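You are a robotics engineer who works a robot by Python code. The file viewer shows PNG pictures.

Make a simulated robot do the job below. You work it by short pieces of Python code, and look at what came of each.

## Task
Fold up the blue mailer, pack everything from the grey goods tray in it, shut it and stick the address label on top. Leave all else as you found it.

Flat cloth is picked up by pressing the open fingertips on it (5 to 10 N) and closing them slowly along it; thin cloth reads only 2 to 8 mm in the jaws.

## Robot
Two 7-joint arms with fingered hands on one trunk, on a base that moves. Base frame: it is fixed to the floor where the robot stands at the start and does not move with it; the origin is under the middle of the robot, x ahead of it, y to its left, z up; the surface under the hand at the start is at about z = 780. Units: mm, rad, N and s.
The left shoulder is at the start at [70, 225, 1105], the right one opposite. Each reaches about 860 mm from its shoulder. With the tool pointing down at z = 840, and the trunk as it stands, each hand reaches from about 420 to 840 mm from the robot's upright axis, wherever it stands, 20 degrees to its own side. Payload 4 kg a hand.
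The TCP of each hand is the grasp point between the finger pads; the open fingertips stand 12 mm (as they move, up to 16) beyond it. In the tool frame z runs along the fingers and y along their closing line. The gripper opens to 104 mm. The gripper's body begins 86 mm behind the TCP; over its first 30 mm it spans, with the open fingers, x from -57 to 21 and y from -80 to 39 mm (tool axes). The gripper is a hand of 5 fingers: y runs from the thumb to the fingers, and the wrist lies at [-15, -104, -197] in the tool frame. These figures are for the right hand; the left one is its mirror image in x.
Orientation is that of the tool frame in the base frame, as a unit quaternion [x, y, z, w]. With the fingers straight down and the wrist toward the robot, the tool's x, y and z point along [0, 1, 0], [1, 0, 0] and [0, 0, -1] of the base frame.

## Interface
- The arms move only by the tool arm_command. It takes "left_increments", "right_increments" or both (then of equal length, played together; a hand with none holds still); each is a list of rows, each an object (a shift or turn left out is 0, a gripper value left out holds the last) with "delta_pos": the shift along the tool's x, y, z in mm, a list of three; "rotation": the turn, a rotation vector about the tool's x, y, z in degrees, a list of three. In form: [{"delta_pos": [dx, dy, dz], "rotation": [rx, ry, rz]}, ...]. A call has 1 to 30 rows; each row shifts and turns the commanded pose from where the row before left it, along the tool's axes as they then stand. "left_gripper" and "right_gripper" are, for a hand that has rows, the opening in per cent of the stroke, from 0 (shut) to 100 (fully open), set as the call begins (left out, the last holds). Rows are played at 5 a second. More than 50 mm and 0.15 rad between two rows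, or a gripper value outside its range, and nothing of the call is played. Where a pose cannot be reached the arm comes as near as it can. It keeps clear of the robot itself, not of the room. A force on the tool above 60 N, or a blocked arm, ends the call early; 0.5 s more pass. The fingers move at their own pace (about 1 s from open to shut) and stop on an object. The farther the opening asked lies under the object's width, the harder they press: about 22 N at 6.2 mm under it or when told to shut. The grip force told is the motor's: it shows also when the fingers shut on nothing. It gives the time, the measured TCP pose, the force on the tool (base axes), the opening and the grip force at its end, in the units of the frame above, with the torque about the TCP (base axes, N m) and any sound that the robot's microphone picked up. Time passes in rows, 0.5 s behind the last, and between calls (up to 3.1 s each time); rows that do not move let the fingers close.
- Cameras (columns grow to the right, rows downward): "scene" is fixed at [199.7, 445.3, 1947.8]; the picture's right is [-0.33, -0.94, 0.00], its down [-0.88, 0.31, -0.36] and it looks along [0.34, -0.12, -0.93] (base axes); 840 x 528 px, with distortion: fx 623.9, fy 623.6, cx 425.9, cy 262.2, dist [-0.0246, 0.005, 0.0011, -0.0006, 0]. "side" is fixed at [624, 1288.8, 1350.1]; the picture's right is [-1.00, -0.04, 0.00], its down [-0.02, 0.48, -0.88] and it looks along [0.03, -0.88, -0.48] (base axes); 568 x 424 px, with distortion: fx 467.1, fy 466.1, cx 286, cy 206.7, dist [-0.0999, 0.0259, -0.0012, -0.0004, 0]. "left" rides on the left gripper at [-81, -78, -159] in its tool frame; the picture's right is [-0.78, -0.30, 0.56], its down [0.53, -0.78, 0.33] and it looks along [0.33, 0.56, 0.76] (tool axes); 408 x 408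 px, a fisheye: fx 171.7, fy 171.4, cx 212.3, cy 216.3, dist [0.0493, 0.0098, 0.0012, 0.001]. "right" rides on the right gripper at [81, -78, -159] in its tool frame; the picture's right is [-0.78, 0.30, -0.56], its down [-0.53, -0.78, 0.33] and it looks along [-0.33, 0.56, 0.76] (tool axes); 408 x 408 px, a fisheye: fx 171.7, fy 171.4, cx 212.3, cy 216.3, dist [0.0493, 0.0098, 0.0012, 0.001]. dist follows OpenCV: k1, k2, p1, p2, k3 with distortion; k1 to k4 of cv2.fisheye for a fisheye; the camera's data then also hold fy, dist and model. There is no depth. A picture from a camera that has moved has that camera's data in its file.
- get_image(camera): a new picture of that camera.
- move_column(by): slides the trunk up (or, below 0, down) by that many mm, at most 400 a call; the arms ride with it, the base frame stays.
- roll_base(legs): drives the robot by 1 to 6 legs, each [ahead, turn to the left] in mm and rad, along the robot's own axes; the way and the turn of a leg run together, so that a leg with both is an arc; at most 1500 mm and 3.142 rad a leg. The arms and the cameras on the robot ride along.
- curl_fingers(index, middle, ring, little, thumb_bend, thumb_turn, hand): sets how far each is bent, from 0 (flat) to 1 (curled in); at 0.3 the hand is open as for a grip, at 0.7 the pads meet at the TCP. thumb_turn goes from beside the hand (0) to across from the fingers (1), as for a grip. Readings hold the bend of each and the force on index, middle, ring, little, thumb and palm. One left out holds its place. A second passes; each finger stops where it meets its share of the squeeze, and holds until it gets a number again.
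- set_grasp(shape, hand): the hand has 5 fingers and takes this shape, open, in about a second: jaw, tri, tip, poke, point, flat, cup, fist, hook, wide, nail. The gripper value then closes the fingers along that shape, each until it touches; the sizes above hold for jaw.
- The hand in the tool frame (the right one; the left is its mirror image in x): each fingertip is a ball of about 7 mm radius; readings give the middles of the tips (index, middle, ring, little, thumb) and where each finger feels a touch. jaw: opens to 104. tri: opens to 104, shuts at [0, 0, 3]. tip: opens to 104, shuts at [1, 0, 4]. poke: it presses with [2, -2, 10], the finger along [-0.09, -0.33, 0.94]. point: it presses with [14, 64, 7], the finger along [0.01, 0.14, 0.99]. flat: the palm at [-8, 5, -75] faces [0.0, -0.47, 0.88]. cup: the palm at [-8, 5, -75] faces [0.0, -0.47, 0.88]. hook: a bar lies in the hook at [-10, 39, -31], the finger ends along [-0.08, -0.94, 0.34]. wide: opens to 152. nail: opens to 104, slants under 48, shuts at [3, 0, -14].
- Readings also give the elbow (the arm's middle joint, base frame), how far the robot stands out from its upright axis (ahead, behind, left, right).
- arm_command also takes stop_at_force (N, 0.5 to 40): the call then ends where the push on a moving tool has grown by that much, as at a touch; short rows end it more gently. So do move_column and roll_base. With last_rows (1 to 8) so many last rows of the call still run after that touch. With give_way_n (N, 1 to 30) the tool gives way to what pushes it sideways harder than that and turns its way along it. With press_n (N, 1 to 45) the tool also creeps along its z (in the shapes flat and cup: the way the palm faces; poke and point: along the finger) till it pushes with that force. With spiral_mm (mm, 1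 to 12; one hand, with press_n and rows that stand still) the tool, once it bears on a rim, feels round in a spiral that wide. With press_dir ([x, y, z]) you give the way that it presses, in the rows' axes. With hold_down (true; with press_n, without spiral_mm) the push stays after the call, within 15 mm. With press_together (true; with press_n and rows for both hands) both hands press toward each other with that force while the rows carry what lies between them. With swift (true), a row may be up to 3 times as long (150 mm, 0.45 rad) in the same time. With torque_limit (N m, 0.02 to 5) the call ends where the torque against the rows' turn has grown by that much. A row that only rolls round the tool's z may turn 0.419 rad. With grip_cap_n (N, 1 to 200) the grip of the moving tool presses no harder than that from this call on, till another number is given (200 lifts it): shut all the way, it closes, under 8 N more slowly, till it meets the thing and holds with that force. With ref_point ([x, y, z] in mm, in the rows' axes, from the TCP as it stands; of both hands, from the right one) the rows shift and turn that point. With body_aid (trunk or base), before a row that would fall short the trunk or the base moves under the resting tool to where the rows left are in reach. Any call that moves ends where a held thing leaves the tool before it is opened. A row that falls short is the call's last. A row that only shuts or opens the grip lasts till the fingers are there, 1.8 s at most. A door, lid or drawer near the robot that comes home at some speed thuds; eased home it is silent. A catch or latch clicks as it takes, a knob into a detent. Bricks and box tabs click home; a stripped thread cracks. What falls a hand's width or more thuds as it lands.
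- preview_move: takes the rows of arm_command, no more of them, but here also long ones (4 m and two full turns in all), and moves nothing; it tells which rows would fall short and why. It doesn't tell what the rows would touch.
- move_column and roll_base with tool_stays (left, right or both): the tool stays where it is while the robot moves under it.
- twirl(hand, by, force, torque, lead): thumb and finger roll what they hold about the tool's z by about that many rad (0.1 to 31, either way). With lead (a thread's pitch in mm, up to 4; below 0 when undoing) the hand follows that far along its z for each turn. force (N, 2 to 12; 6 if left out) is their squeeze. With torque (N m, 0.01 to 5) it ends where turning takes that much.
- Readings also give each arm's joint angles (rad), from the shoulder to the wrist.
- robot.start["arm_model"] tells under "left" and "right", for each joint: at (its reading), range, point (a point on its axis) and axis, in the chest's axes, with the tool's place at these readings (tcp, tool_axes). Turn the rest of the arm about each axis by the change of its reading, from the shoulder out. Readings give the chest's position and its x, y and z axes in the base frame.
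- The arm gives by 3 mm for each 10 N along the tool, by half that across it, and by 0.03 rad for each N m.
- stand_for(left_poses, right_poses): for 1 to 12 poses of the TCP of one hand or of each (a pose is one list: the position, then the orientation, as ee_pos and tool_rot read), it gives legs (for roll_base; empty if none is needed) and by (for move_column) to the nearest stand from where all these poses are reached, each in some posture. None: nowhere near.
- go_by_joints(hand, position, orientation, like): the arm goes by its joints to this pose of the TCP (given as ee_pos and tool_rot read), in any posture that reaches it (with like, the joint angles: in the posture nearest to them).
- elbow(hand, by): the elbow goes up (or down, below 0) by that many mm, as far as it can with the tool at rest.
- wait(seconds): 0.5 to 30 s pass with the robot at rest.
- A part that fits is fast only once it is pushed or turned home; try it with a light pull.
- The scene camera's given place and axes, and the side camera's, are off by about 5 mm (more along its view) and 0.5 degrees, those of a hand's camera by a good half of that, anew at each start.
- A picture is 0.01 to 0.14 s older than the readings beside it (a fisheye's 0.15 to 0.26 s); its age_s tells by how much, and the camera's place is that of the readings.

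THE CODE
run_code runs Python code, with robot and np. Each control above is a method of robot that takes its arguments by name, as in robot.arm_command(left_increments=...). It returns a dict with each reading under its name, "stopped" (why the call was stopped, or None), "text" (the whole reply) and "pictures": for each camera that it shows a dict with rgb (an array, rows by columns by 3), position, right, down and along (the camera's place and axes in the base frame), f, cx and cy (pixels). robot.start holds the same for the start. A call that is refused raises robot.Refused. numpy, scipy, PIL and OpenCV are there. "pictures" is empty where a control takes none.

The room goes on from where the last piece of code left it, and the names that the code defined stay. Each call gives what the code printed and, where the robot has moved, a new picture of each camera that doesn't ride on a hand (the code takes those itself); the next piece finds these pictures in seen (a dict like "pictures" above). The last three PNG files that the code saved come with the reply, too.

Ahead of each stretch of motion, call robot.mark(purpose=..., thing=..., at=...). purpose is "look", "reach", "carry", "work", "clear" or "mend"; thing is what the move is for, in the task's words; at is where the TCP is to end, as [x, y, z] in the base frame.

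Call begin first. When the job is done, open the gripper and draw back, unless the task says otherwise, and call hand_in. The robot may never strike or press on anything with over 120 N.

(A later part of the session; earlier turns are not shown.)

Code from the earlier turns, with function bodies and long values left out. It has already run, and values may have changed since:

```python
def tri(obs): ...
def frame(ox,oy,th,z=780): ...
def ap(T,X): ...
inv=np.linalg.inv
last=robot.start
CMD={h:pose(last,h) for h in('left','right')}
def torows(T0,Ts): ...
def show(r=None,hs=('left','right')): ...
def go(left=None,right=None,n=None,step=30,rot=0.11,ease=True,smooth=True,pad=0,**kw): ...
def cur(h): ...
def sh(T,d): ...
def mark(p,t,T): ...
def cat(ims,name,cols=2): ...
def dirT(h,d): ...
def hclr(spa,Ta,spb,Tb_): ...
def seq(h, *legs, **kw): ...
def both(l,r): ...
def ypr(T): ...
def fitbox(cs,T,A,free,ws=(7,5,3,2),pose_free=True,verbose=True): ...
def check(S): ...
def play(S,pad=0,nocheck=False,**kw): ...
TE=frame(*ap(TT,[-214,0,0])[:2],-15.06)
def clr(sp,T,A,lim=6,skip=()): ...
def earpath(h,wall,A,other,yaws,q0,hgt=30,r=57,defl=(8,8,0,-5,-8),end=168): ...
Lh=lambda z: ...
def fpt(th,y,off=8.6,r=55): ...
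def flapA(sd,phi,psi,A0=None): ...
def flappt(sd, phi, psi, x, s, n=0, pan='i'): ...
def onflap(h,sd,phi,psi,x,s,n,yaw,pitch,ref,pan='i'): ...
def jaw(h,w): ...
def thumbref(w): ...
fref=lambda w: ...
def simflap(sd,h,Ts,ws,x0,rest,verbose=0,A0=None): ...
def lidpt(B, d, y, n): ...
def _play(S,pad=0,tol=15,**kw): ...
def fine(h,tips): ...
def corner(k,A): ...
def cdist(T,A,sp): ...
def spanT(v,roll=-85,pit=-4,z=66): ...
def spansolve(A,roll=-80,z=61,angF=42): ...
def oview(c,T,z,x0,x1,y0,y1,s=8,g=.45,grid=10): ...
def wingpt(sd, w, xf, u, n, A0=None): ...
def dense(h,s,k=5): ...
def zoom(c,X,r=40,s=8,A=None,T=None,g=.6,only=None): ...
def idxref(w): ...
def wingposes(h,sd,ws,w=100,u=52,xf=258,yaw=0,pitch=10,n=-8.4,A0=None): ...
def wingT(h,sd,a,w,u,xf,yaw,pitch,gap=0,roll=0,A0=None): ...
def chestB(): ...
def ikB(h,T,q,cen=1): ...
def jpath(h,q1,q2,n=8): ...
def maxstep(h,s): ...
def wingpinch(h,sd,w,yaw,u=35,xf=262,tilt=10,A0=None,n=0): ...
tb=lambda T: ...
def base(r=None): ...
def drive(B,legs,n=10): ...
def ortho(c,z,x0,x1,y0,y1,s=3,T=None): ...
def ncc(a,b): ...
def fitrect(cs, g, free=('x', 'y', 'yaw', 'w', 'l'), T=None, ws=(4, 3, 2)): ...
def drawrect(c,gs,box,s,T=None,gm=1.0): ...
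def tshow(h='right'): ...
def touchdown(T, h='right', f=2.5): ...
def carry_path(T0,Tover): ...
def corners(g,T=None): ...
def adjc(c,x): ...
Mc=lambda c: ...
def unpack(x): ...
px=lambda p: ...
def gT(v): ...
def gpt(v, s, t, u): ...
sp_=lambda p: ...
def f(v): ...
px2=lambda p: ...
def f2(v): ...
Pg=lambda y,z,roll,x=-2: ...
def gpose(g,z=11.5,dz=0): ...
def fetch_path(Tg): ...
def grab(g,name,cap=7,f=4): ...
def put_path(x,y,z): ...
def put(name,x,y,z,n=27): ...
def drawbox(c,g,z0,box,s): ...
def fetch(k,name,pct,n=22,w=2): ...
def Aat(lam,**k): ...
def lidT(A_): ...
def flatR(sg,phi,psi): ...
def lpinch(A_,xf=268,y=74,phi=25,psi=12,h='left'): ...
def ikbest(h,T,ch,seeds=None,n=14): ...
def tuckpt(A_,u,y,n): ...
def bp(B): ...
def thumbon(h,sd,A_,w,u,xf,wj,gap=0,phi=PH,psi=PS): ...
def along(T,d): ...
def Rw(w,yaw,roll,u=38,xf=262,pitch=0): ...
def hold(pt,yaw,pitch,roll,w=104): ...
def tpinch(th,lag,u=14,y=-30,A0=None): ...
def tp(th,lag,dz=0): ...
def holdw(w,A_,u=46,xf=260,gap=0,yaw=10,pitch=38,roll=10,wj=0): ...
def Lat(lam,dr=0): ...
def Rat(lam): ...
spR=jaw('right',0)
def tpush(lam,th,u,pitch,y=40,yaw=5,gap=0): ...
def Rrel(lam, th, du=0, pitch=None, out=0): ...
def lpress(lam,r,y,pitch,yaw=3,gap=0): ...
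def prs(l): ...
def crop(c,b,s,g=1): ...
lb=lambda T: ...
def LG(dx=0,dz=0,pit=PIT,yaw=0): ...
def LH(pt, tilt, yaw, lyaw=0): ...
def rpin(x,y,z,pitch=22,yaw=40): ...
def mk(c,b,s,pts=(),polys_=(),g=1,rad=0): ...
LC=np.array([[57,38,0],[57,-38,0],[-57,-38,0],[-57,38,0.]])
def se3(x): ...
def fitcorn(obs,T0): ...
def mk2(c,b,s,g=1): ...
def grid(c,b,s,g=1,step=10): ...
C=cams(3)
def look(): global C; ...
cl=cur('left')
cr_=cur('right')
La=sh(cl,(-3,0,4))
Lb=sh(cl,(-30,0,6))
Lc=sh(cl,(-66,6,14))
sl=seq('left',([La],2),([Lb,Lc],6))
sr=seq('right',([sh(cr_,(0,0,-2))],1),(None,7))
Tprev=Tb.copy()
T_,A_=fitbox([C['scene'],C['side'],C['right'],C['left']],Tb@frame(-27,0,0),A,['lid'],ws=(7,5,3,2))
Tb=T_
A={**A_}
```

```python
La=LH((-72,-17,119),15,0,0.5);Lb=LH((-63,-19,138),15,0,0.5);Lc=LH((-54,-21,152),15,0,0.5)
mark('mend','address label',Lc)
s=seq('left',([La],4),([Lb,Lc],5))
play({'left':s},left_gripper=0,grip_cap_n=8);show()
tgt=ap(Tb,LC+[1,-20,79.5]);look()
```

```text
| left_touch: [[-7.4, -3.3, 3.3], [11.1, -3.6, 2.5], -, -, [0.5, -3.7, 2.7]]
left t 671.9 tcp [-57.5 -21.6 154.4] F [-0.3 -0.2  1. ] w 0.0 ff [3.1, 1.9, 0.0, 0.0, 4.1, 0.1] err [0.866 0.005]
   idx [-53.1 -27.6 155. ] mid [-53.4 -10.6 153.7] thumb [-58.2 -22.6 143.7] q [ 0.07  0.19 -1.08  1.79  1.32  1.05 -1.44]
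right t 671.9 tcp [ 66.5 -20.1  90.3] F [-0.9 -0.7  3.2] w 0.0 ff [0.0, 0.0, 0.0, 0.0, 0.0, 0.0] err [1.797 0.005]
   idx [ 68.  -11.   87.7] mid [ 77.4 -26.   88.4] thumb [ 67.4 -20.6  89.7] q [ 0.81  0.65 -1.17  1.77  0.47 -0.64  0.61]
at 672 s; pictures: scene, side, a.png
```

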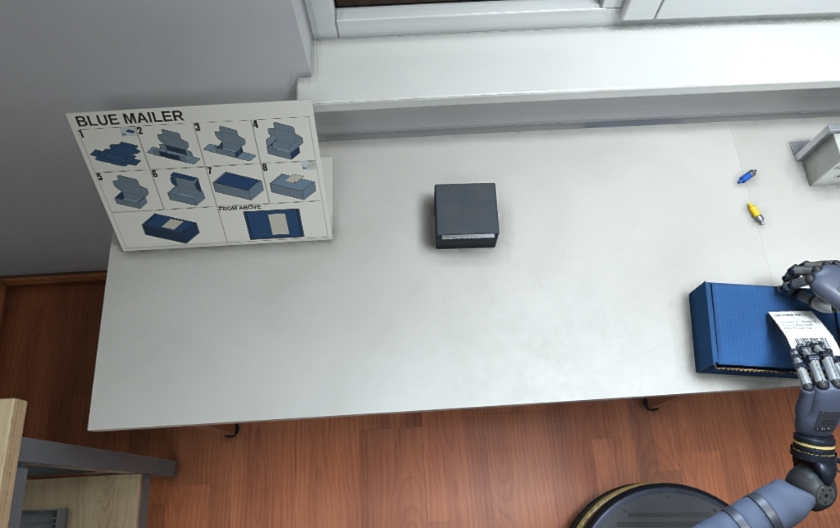

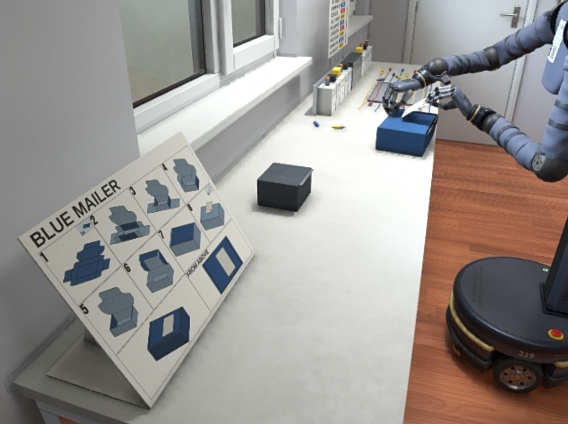

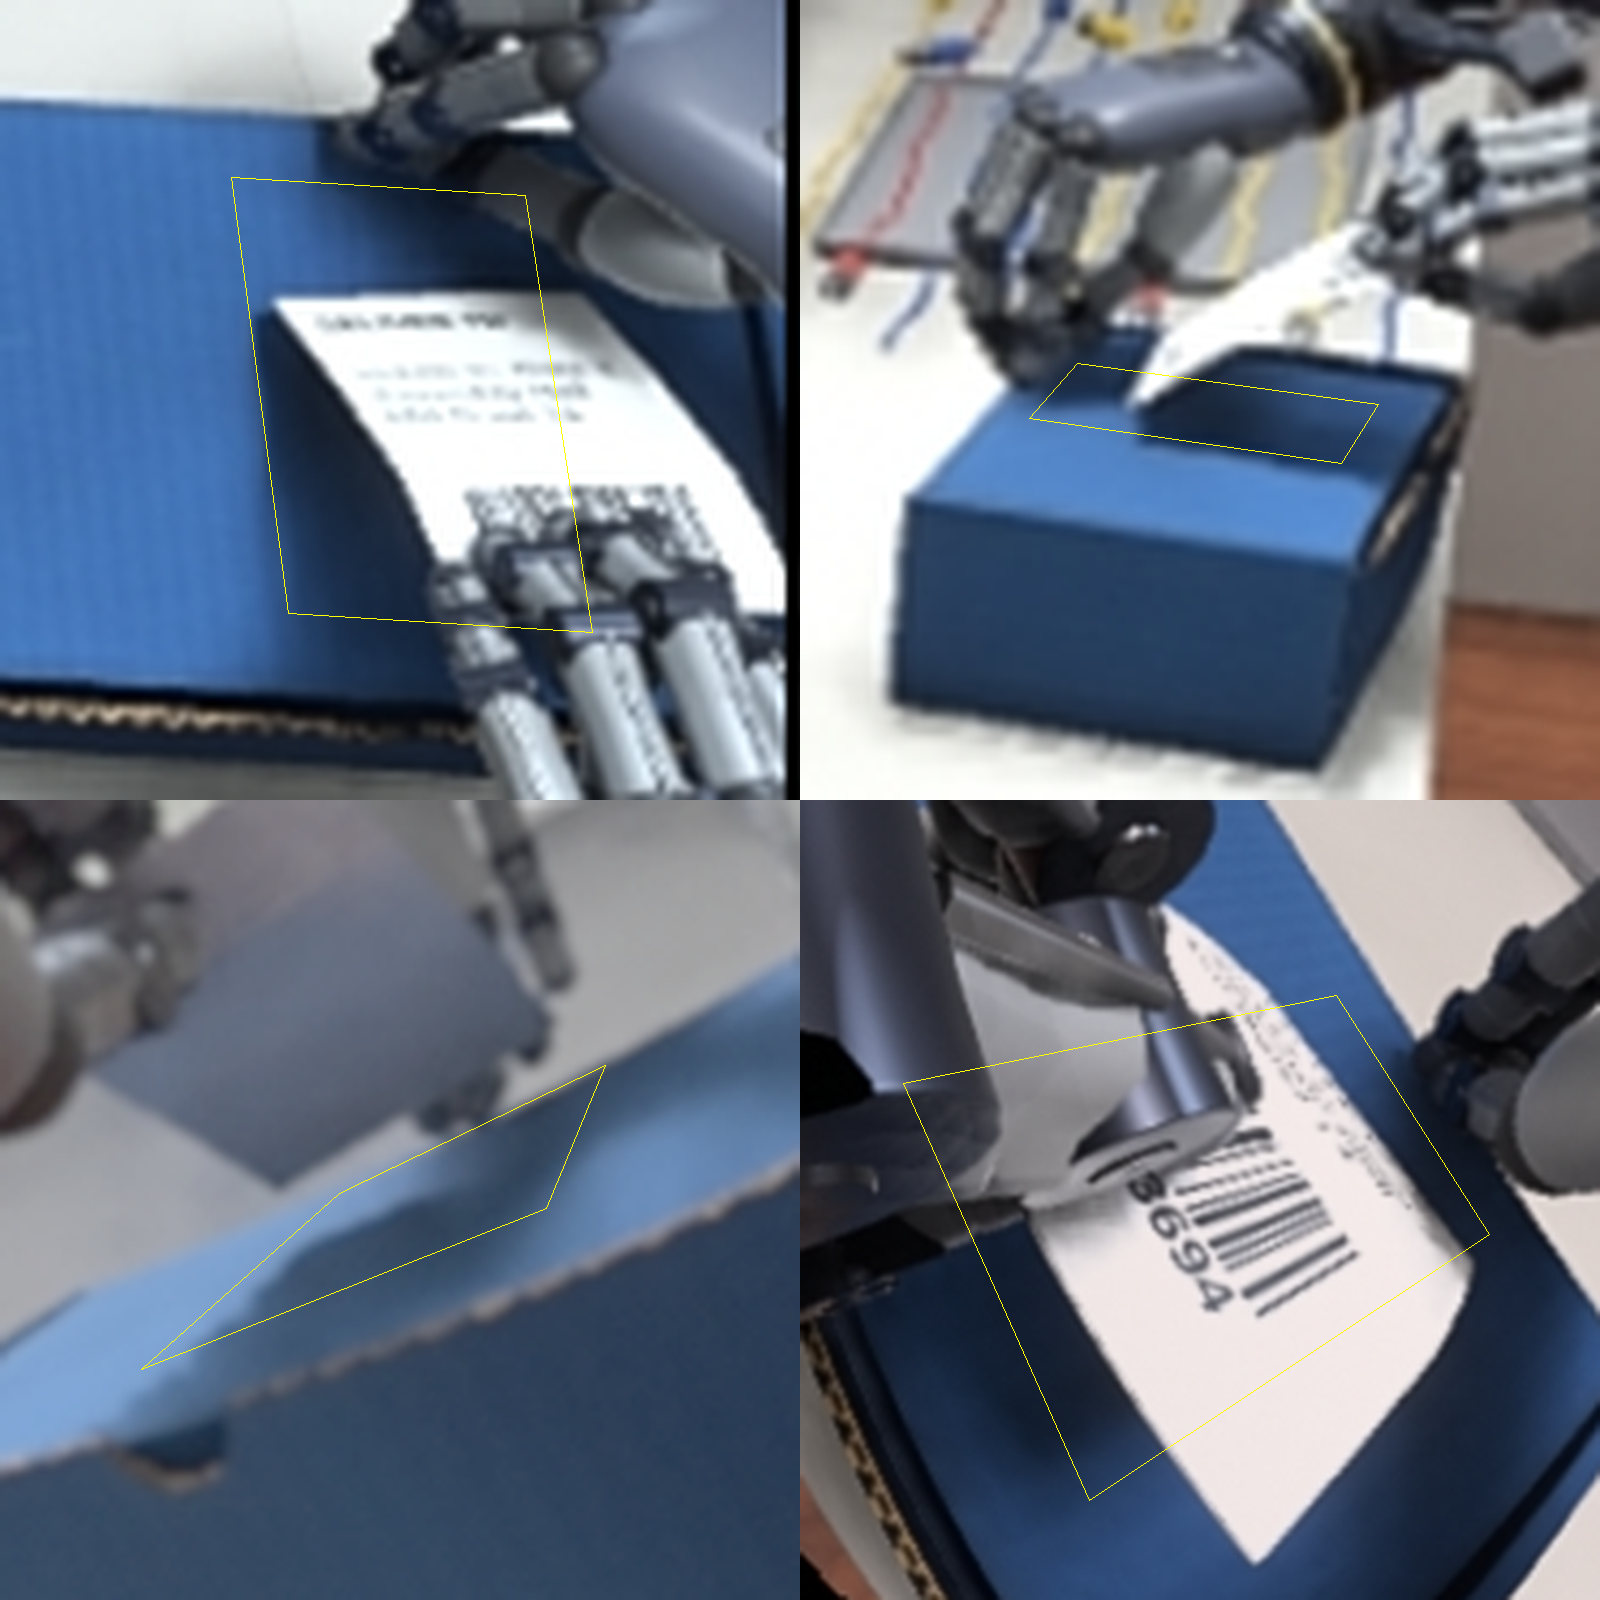

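```python
La=LH((-40,-22,153),15,0,0);Lb=LH((-23,-22,139),15,0,0);Lc=LH((-30,-22,120),15,0,0);Ld=LH((-35,-22,104.5),15,0,0)
sl=seq('left',(None,1),([La,Lb,Lc,Ld],9),(None,1))
sr=seq('right',([rpin(70,-32,112,21,48),rpin(58,-42,126,20,58),rpin(38,-30,120,20,62),rpin(26,-21,106,20,62)],11))
S=both(sl,sr);print(check(S),[hclr(jaw('left',0),a,spR,b)[0] for a,b in zip(sl,sr)])
for a,b in zip(sl,sr): print((inv(Tb)@a)[:3,3].round(),(inv(Tb)@b)[:3,3].round())
ok=min(hclr(jaw('left',0),a,spR,b)[0] for a,b in zip(sl,sr))>8
if ok:
    mark('mend','address label',Ld)
    play(S);show();look()
```

```text
(True, 'every row is in reach') [1, 10, 22, 34, 51, 59, 60, 49, 42, 38, 34]
[-57. -21. 154.] [ 68. -23.  94.]
[-53. -21. 155.] [ 68. -27. 100.]
[-47. -22. 155.] [ 69. -31. 108.]
[-39. -22. 154.] [ 68. -35. 115.]
[-28. -22. 146.] [ 65. -39. 122.]
[-27. -22. 135.] [ 60. -43. 127.]
[-32. -22. 124.] [ 52. -43. 127.]
[-35. -22. 116.] [ 39. -34. 123.]
[-37. -22. 110.] [ 32. -29. 118.]
[-38. -22. 106.] [ 27. -26. 113.]
[-38. -22. 106.] [ 25. -24. 108.]
at 672 s; pictures: scene, side
```

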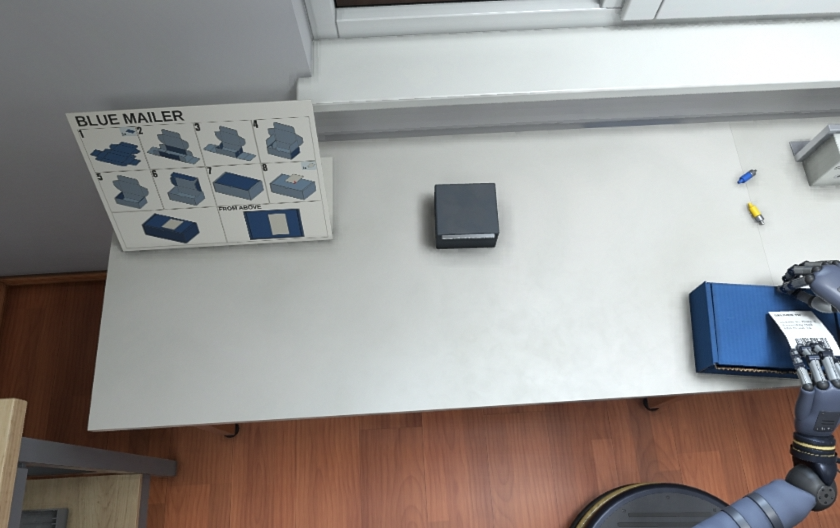

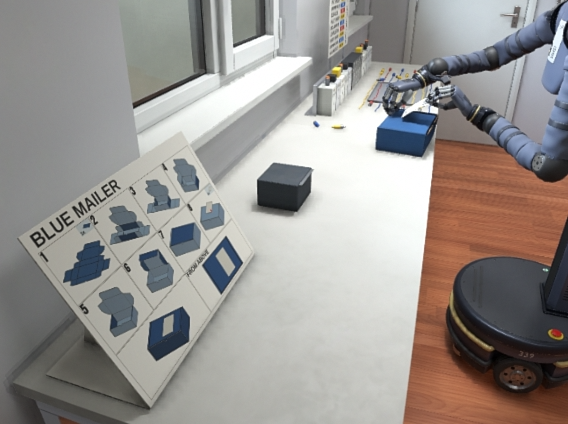

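```python
mark('mend','address label',Ld)
play(S);show();look()
```

```text
| left_touch: [[-7.9, -3.8, 3.0], [11.8, -4.7, 2.8], -, -, [0.2, -3.7, 3.1]]
left t 674.6 tcp [-37.1 -22.3 105.3] F [-0.6 -0.4 -0.1] w 0.0 ff [4.0, 2.4, 0.1, 0.0, 5.9, 0.0] err [1.478 0.003]
   idx [-32.8 -28.3 105.9] mid [-33.2 -11.2 104.1] thumb [-37.8 -23.3  94.6] q [ 0.12  0.17 -1.1   1.59  1.27  1.1  -1.26]
right t 674.6 tcp [ 24.1 -24.  108.5] F [-0.2 -0.2  0. ] w 0.0 ff [0.1, 0.0, 0.0, 0.0, 0.0, 0.0] err [0.796 0.006]
   idx [ 22.1 -15.  105.6] mid [ 36.3 -25.7 106.4] thumb [ 25.3 -24.5 107.3] q [ 1.09  0.78 -1.46  1.78  1.18 -0.43  0.01]
at 675 s; pictures: scene, side, a.png
```

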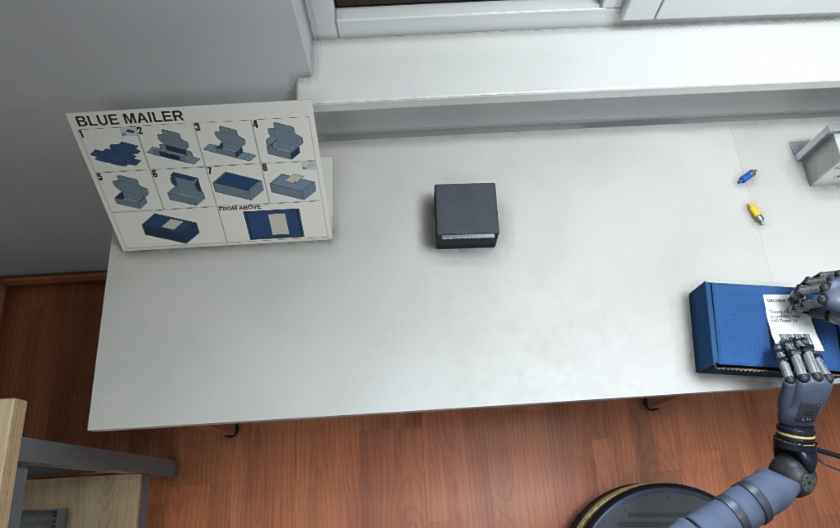

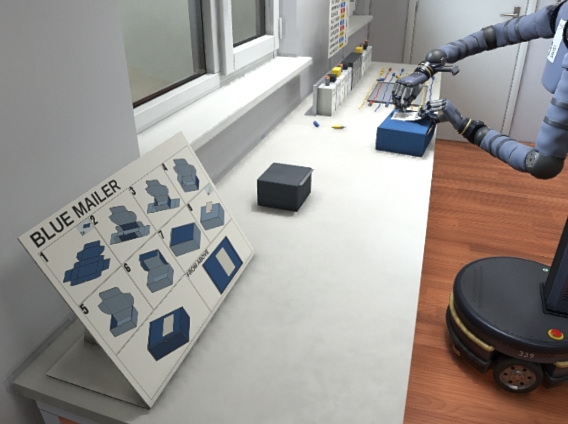

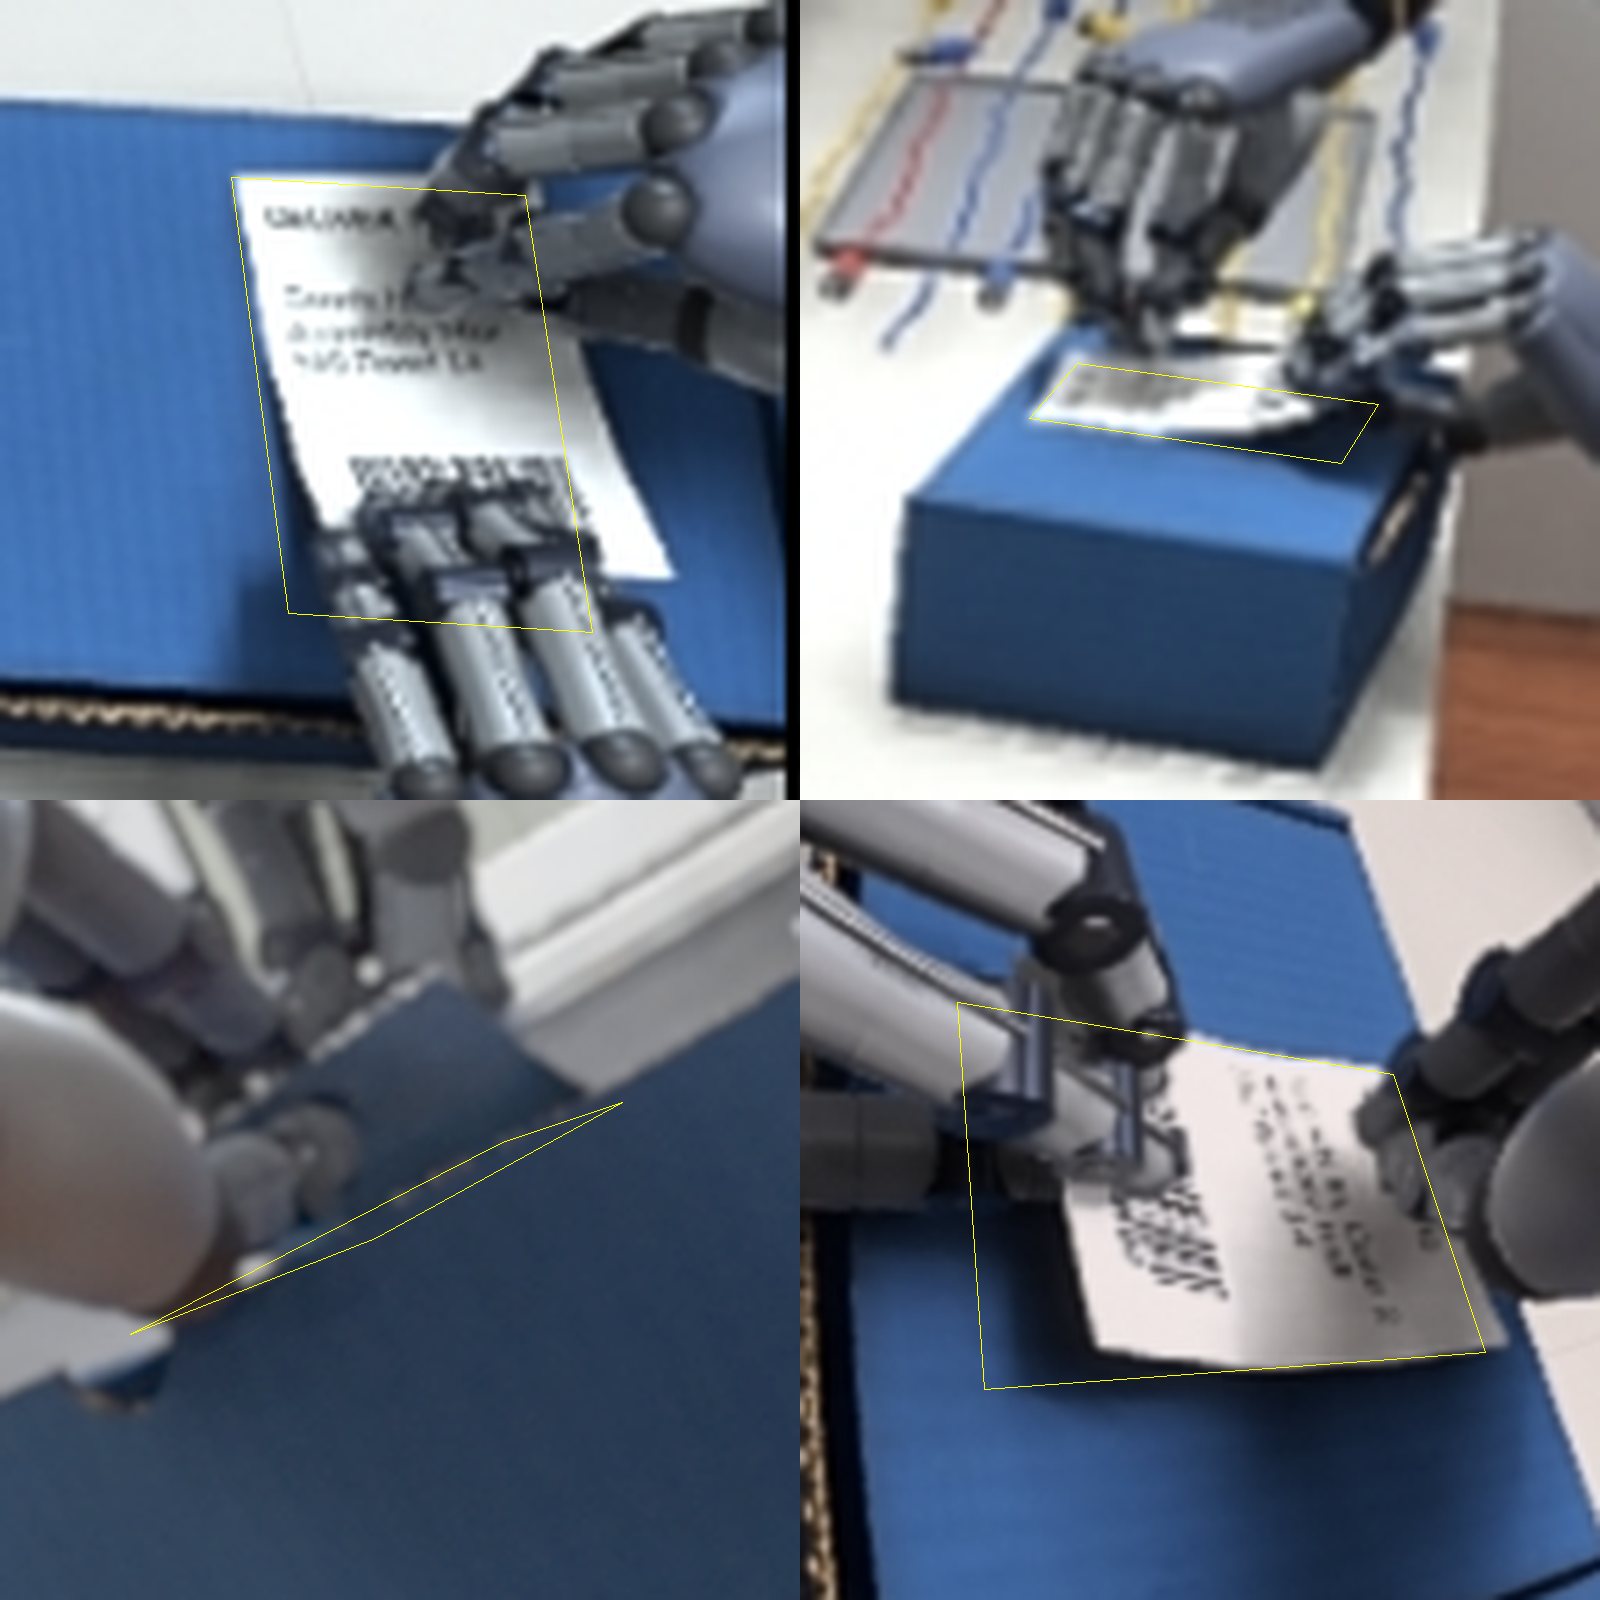

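```python
mark('work','address label',rpin(26,-20,86,20,62))
go(right=[rpin(26,-20,90,20,62)],n=3)
play({'right':[CMD['right']]*7},press_n=16,press_dir=dirT('right',(0,0,-1)),hold_down=True);show();print(last['text'][:400]);look()
```

```text
| left_touch: [[-7.4, -3.7, 2.8], [11.1, -4.8, 2.9], -, -, [0.2, -3.9, 2.7]]
  | left_mean force: [2.11, -0.25, -0.54]
  | left_touch: [[-5.6, -4.0, 3.0], [11.9, -3.6, 3.6], -, -, [-0.1, -5.3, 2.2]]
  | right_mean force: [-3.11, -1.81, 12.52]
  | right_still pressing with: 16
  | right_touch: [-, -, -, -, [-0.2, 0.9, 6.4]]
left t 677.2 tcp [-37.7 -21.7 106.6] F [ 2.9  0.9 -0.8] w 0.0 ff [2.7, 3.3, 0.0, 0.0, 6.0, 0.0] err [0.562 0.002]
   idx [-35.3 -27.4 106.9] mid [-33.5 -11.7 106.5] thumb [-38.4 -22.7  95.9] q [ 0.12  0.17 -1.1   1.58  1.27  1.1  -1.26]
right t 677.2 tcp [ 25.8 -22.9  89.4] F [-2.8 -3.  15.3] w 0.0 ff [0.0, 0.0, 0.0, 0.0, 27.4, 0.1] err [0. 0.]
   idx [ 23.9 -13.9  86.6] mid [ 38.2 -22.9  88.3] thumb [ 27.2 -23.3  87.9] q [ 1.05  0.76 -1.47  1.74  1.18 -0.38 -0.02]
time: 677.2
left_ee_pos: [217.0, -255.1, 886.6]
left_tool_rot: [0.661, 0.438, 0.337, 0.508]
left_ft_force: [3.0, -0.3, -0.8]
left_mean force: [2.11, -0.25, -0.54]
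left_wrist_torque: [0.01, -0.02, 0.01]
left_width: 0.0
left_finger_force: 8.3
left_shape: jaw
left_bend: [0.71, 0.71, 0.72, 0.72, 0.67, 1.0]
left_finger forces: [2.7, 3.3, 0.0, 0.0, 6.0, 0.0]
left_fingertips: [[-5.7, 0.9, 2.3], [10.0, 1.
at 677 s; pictures: scene, side, a.png
```

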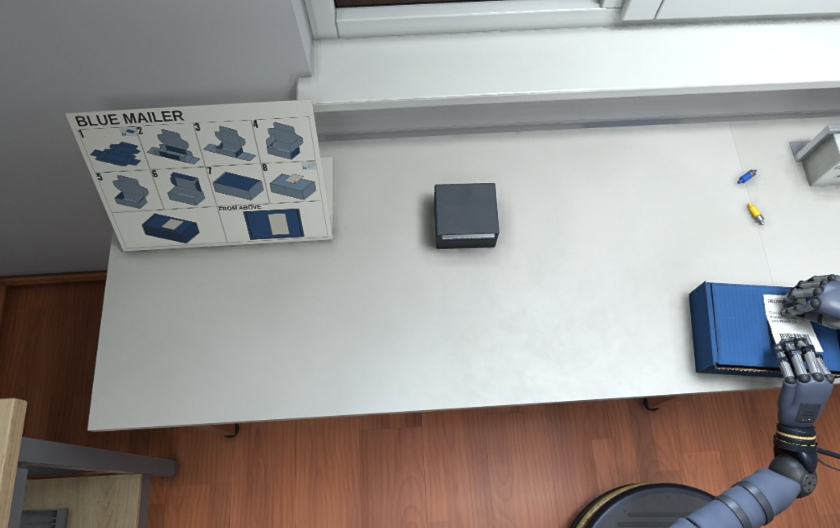

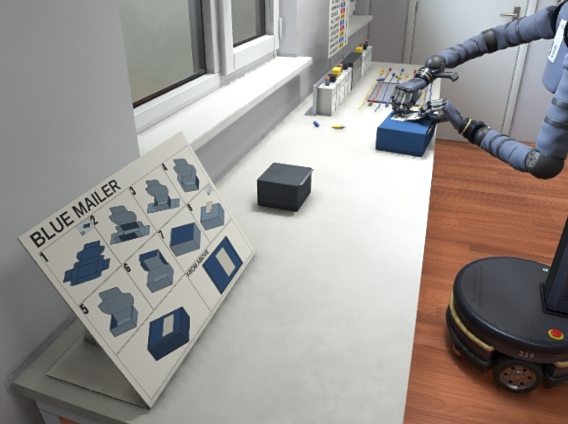

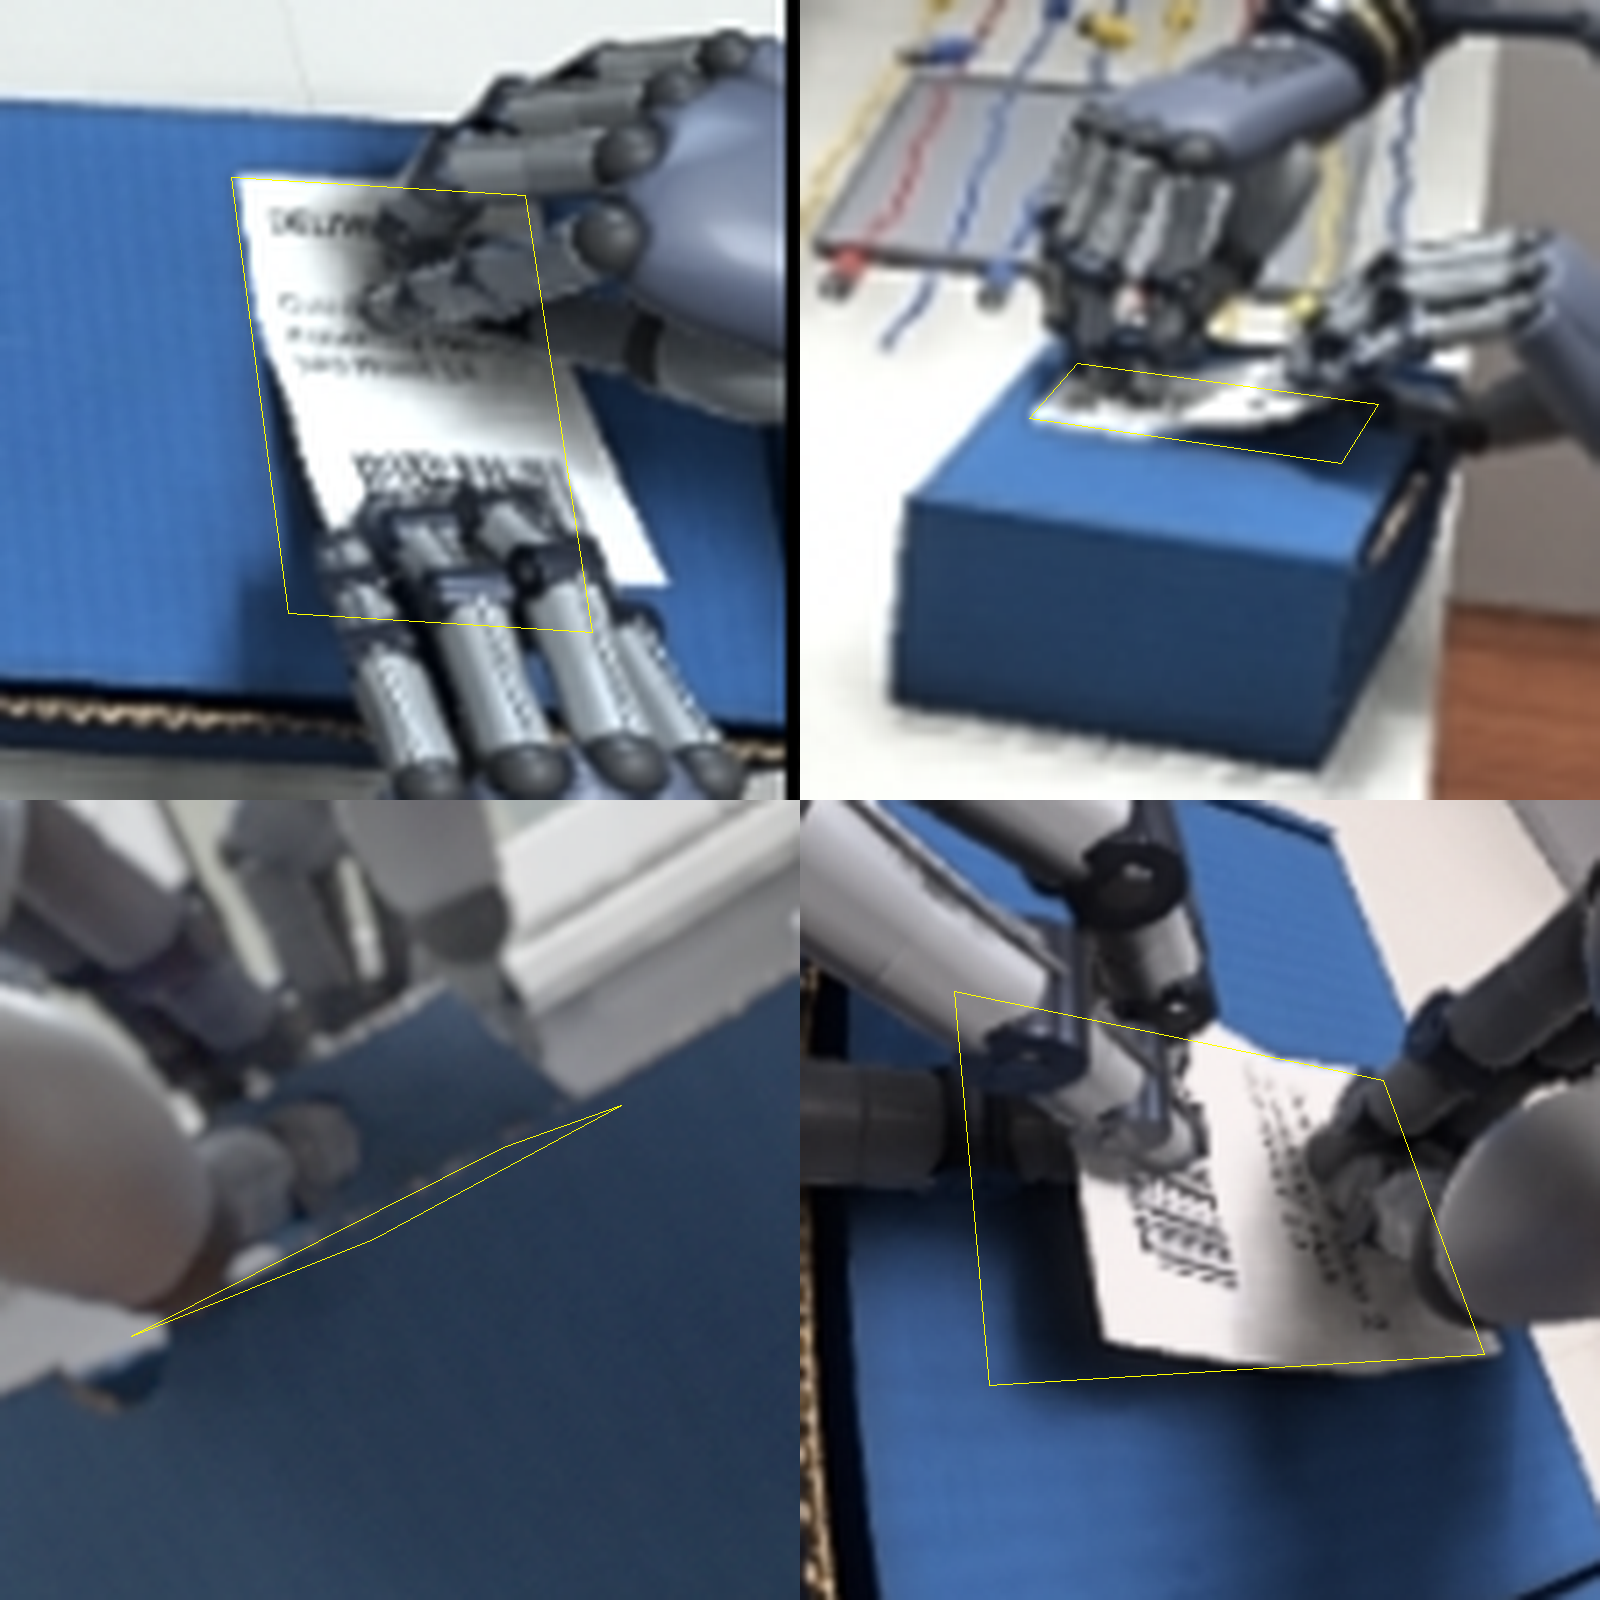

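```python
cl=cur('left')
mark('clear','address label',sh(cl,(-30,0,3)))
play({'left':seq('left',([sh(cl,(0,0,2.5))],3))},left_gripper=12);show(hs=['left'])
s=seq('left',([sh(cl,(-14,0,2.5))],5),ease=False)
play({'left':s},stop_at_force=8);show();look()
```

```text
| left_touch: [-, -, -, -, [-0.9, -41.9, -33.5]]
  | right_still pressing with: 16
  | right_touch: [-, -, -, -, [0.4, 0.9, 5.4]]
left t 678.8 tcp [-38.  -23.2 109.4] F [ 2.2 -0.6  2.3] w 16.6 ff [0.1, 0.0, 0.0, 0.0, 3.4, 0.0] err [1.297 0.004]
   idx [-30.5 -29.4 121.1] mid [-30.9 -12.  121. ] thumb [-39.9 -23.3  88.9] q [ 0.12  0.17 -1.1   1.6   1.28  1.09 -1.27]
  | left_touch: [-, -, -, -, [0.4, -39.9, -27.3]]
  | right_still pressing with: 16
  | right_touch: [-, -, -, -, [0.5, 1.5, 5.3]]
STOPPED: stopped in row 5 (left hand): the force on the tool changed by as much as was asked; the commanded pose now lies on the row's line, as far along as the tool got
left t 680.5 tcp [-45.5 -22.  109.6] F [ 1.7 -1.2  1.3] w 16.6 ff [0.0, 0.1, 0.0, 0.0, 2.0, 0.1] err [0. 0.]
   idx [-38.1 -28.2 121.3] mid [-38.5 -10.8 121.2] thumb [-47.6 -20.5  90.5] q [ 0.1   0.18 -1.1   1.61  1.26  1.1  -1.28]
right t 680.5 tcp [ 25.7 -22.6  89.2] F [-2.5 -2.6 14.6] w 0.0 ff [0.0, 0.0, 0.0, 0.1, 25.9, 0.0] err [0.361 0.   ]
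   idx [ 23.8 -13.6  86.4] mid [ 38.  -22.6  88.1] thumb [ 26.9 -23.   88.3] q [ 1.05  0.76 -1.47  1.74  1.17 -0.38 -0.02]
at 680 s; pictures: scene, side, a.png
```

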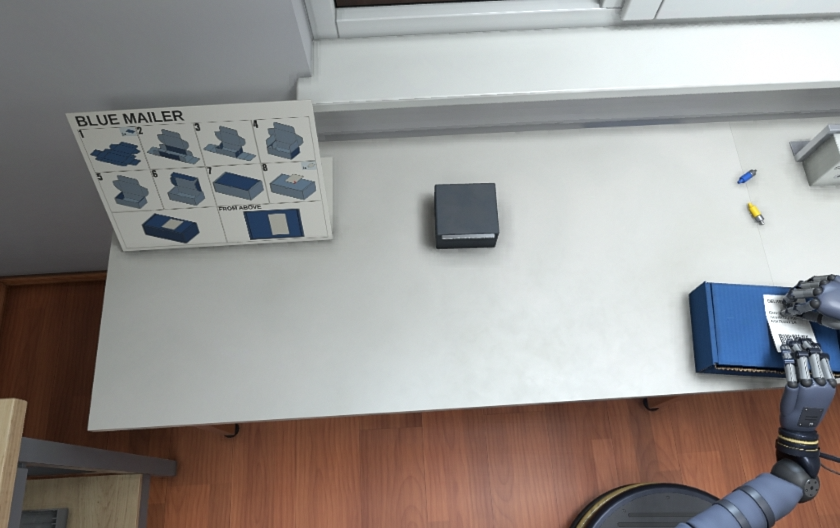

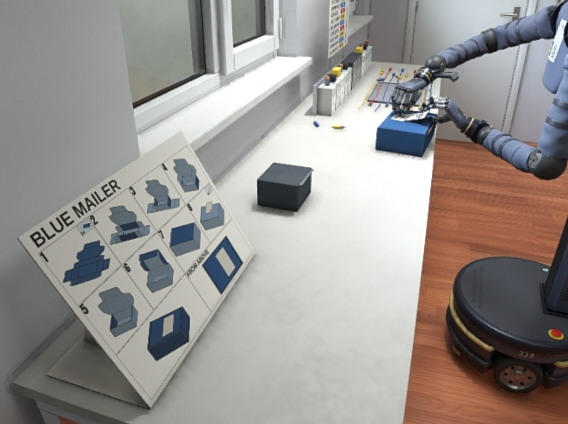

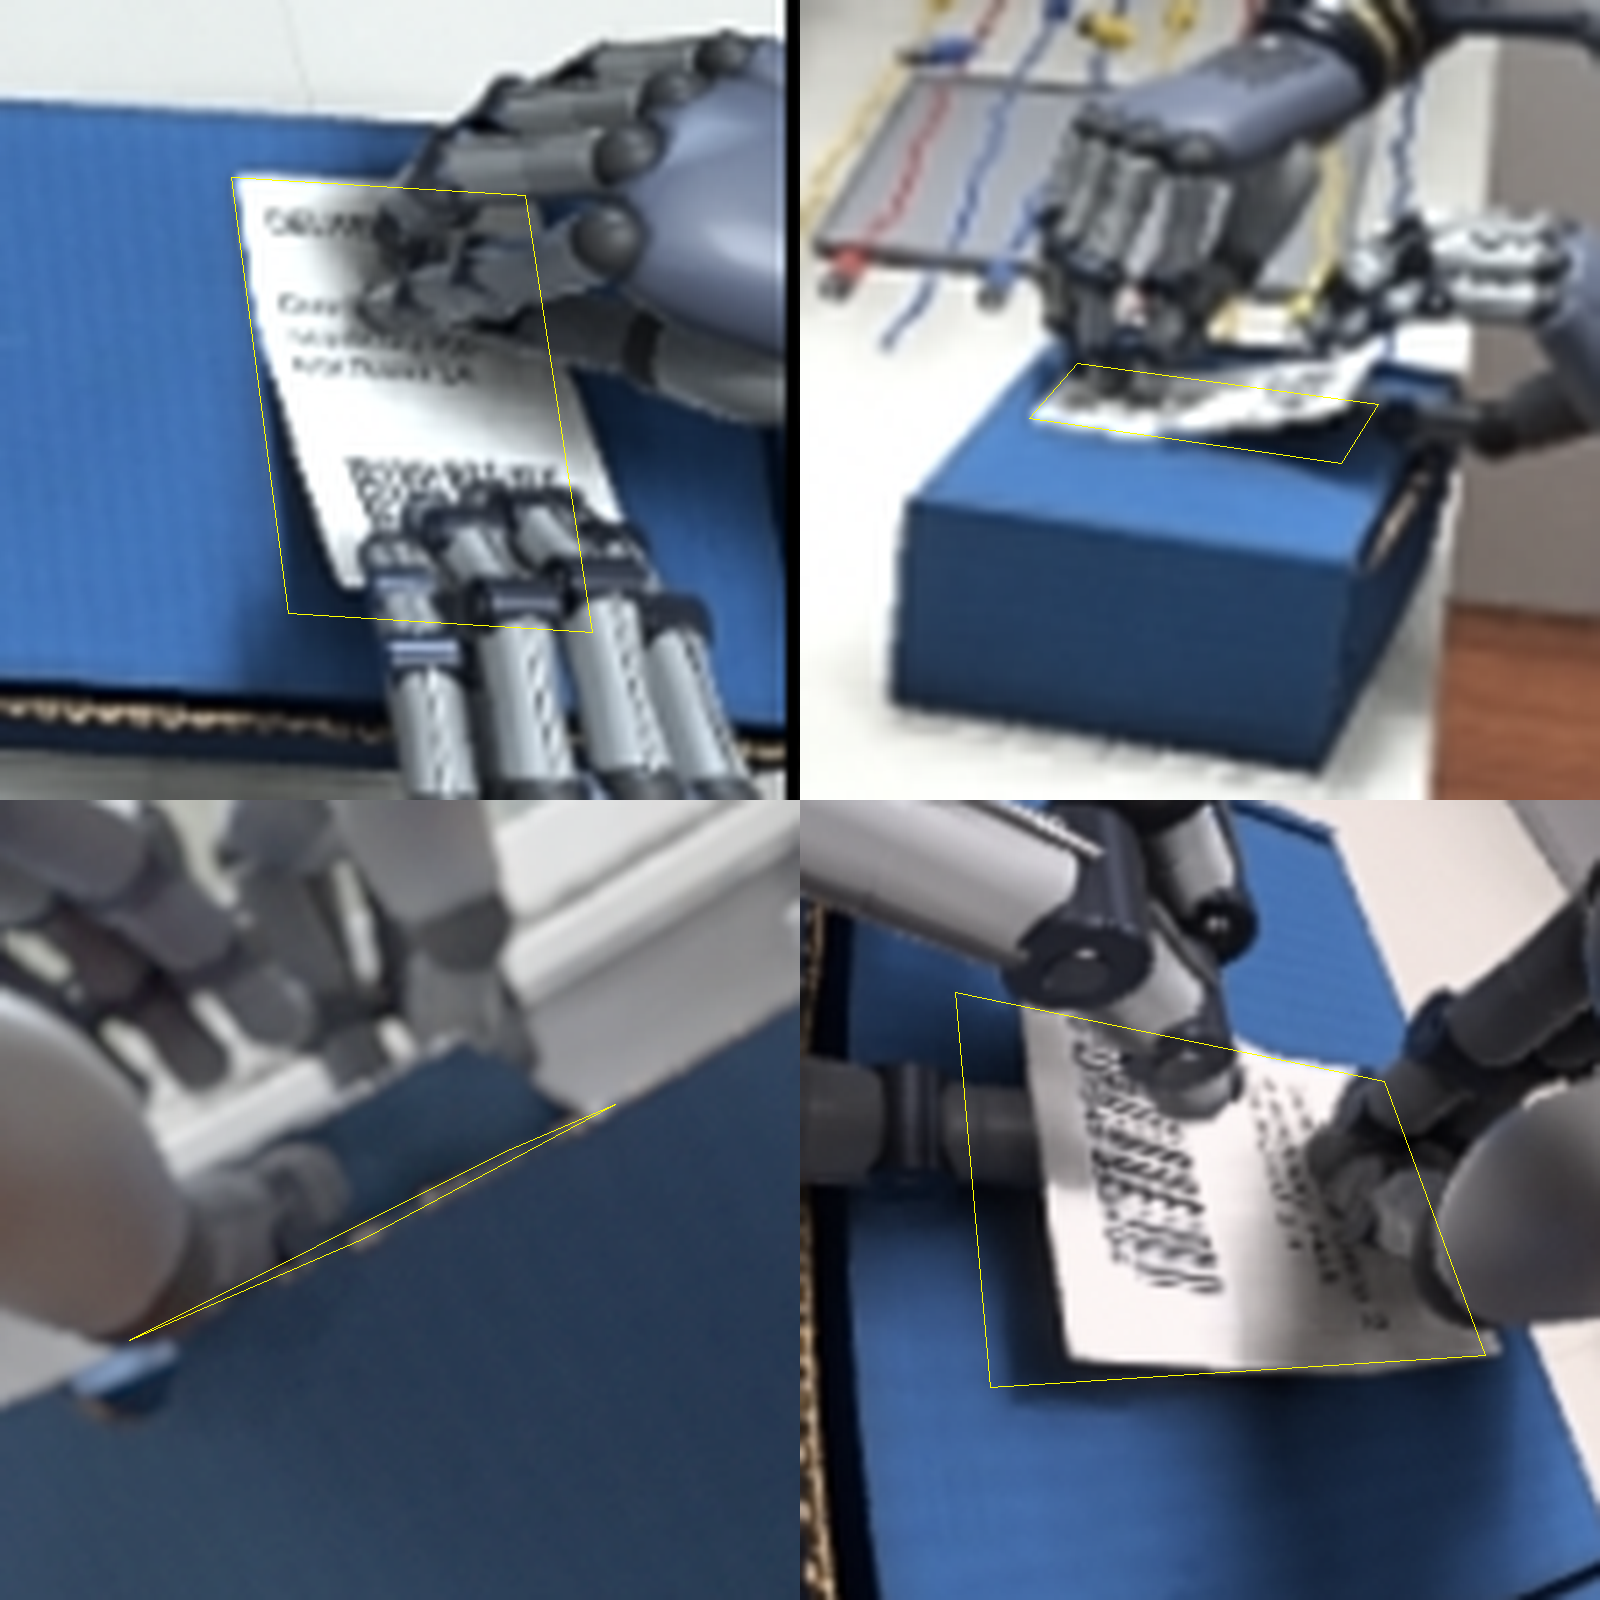

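```python
cl=cur('left')
mark('clear','address label',sh(cl,(-32,0,9)))
s=seq('left',([sh(cl,(-1,0,6)),sh(cl,(-5,0,9))],3),([sh(cl,(-32,0,9))],7),ease=False)
play({'left':s},stop_at_force=8);show();look()
```

```text
| right_still pressing with: 16
  | right_touch: [-, -, -, -, [-0.3, 1.6, 4.3]]
left t 683.5 tcp [-75.1 -21.1 117.9] F [ 0.2  0.6 -0.7] w 13.7 ff [0.1, 0.0, 0.0, 0.1, 0.1, 0.0] err [2.663e+00 2.000e-03]
   idx [-67.7 -27.3 129.6] mid [-68.1  -9.9 129.5] thumb [-75.8 -22.3 101.9] q [ 0.04  0.2  -1.12  1.69  1.24  1.11 -1.32]
right t 683.5 tcp [ 25.7 -22.7  89.3] F [-1.8 -2.1 15. ] w 0.0 ff [0.1, 0.0, 0.0, 0.1, 25.9, 0.0] err [0.224 0.002]
   idx [ 23.8 -13.7  86.5] mid [ 38.1 -22.7  88.2] thumb [ 27.4 -22.3  88.6] q [ 1.05  0.76 -1.47  1.74  1.17 -0.38 -0.02]
at 684 s; pictures: scene, side, a.png
```

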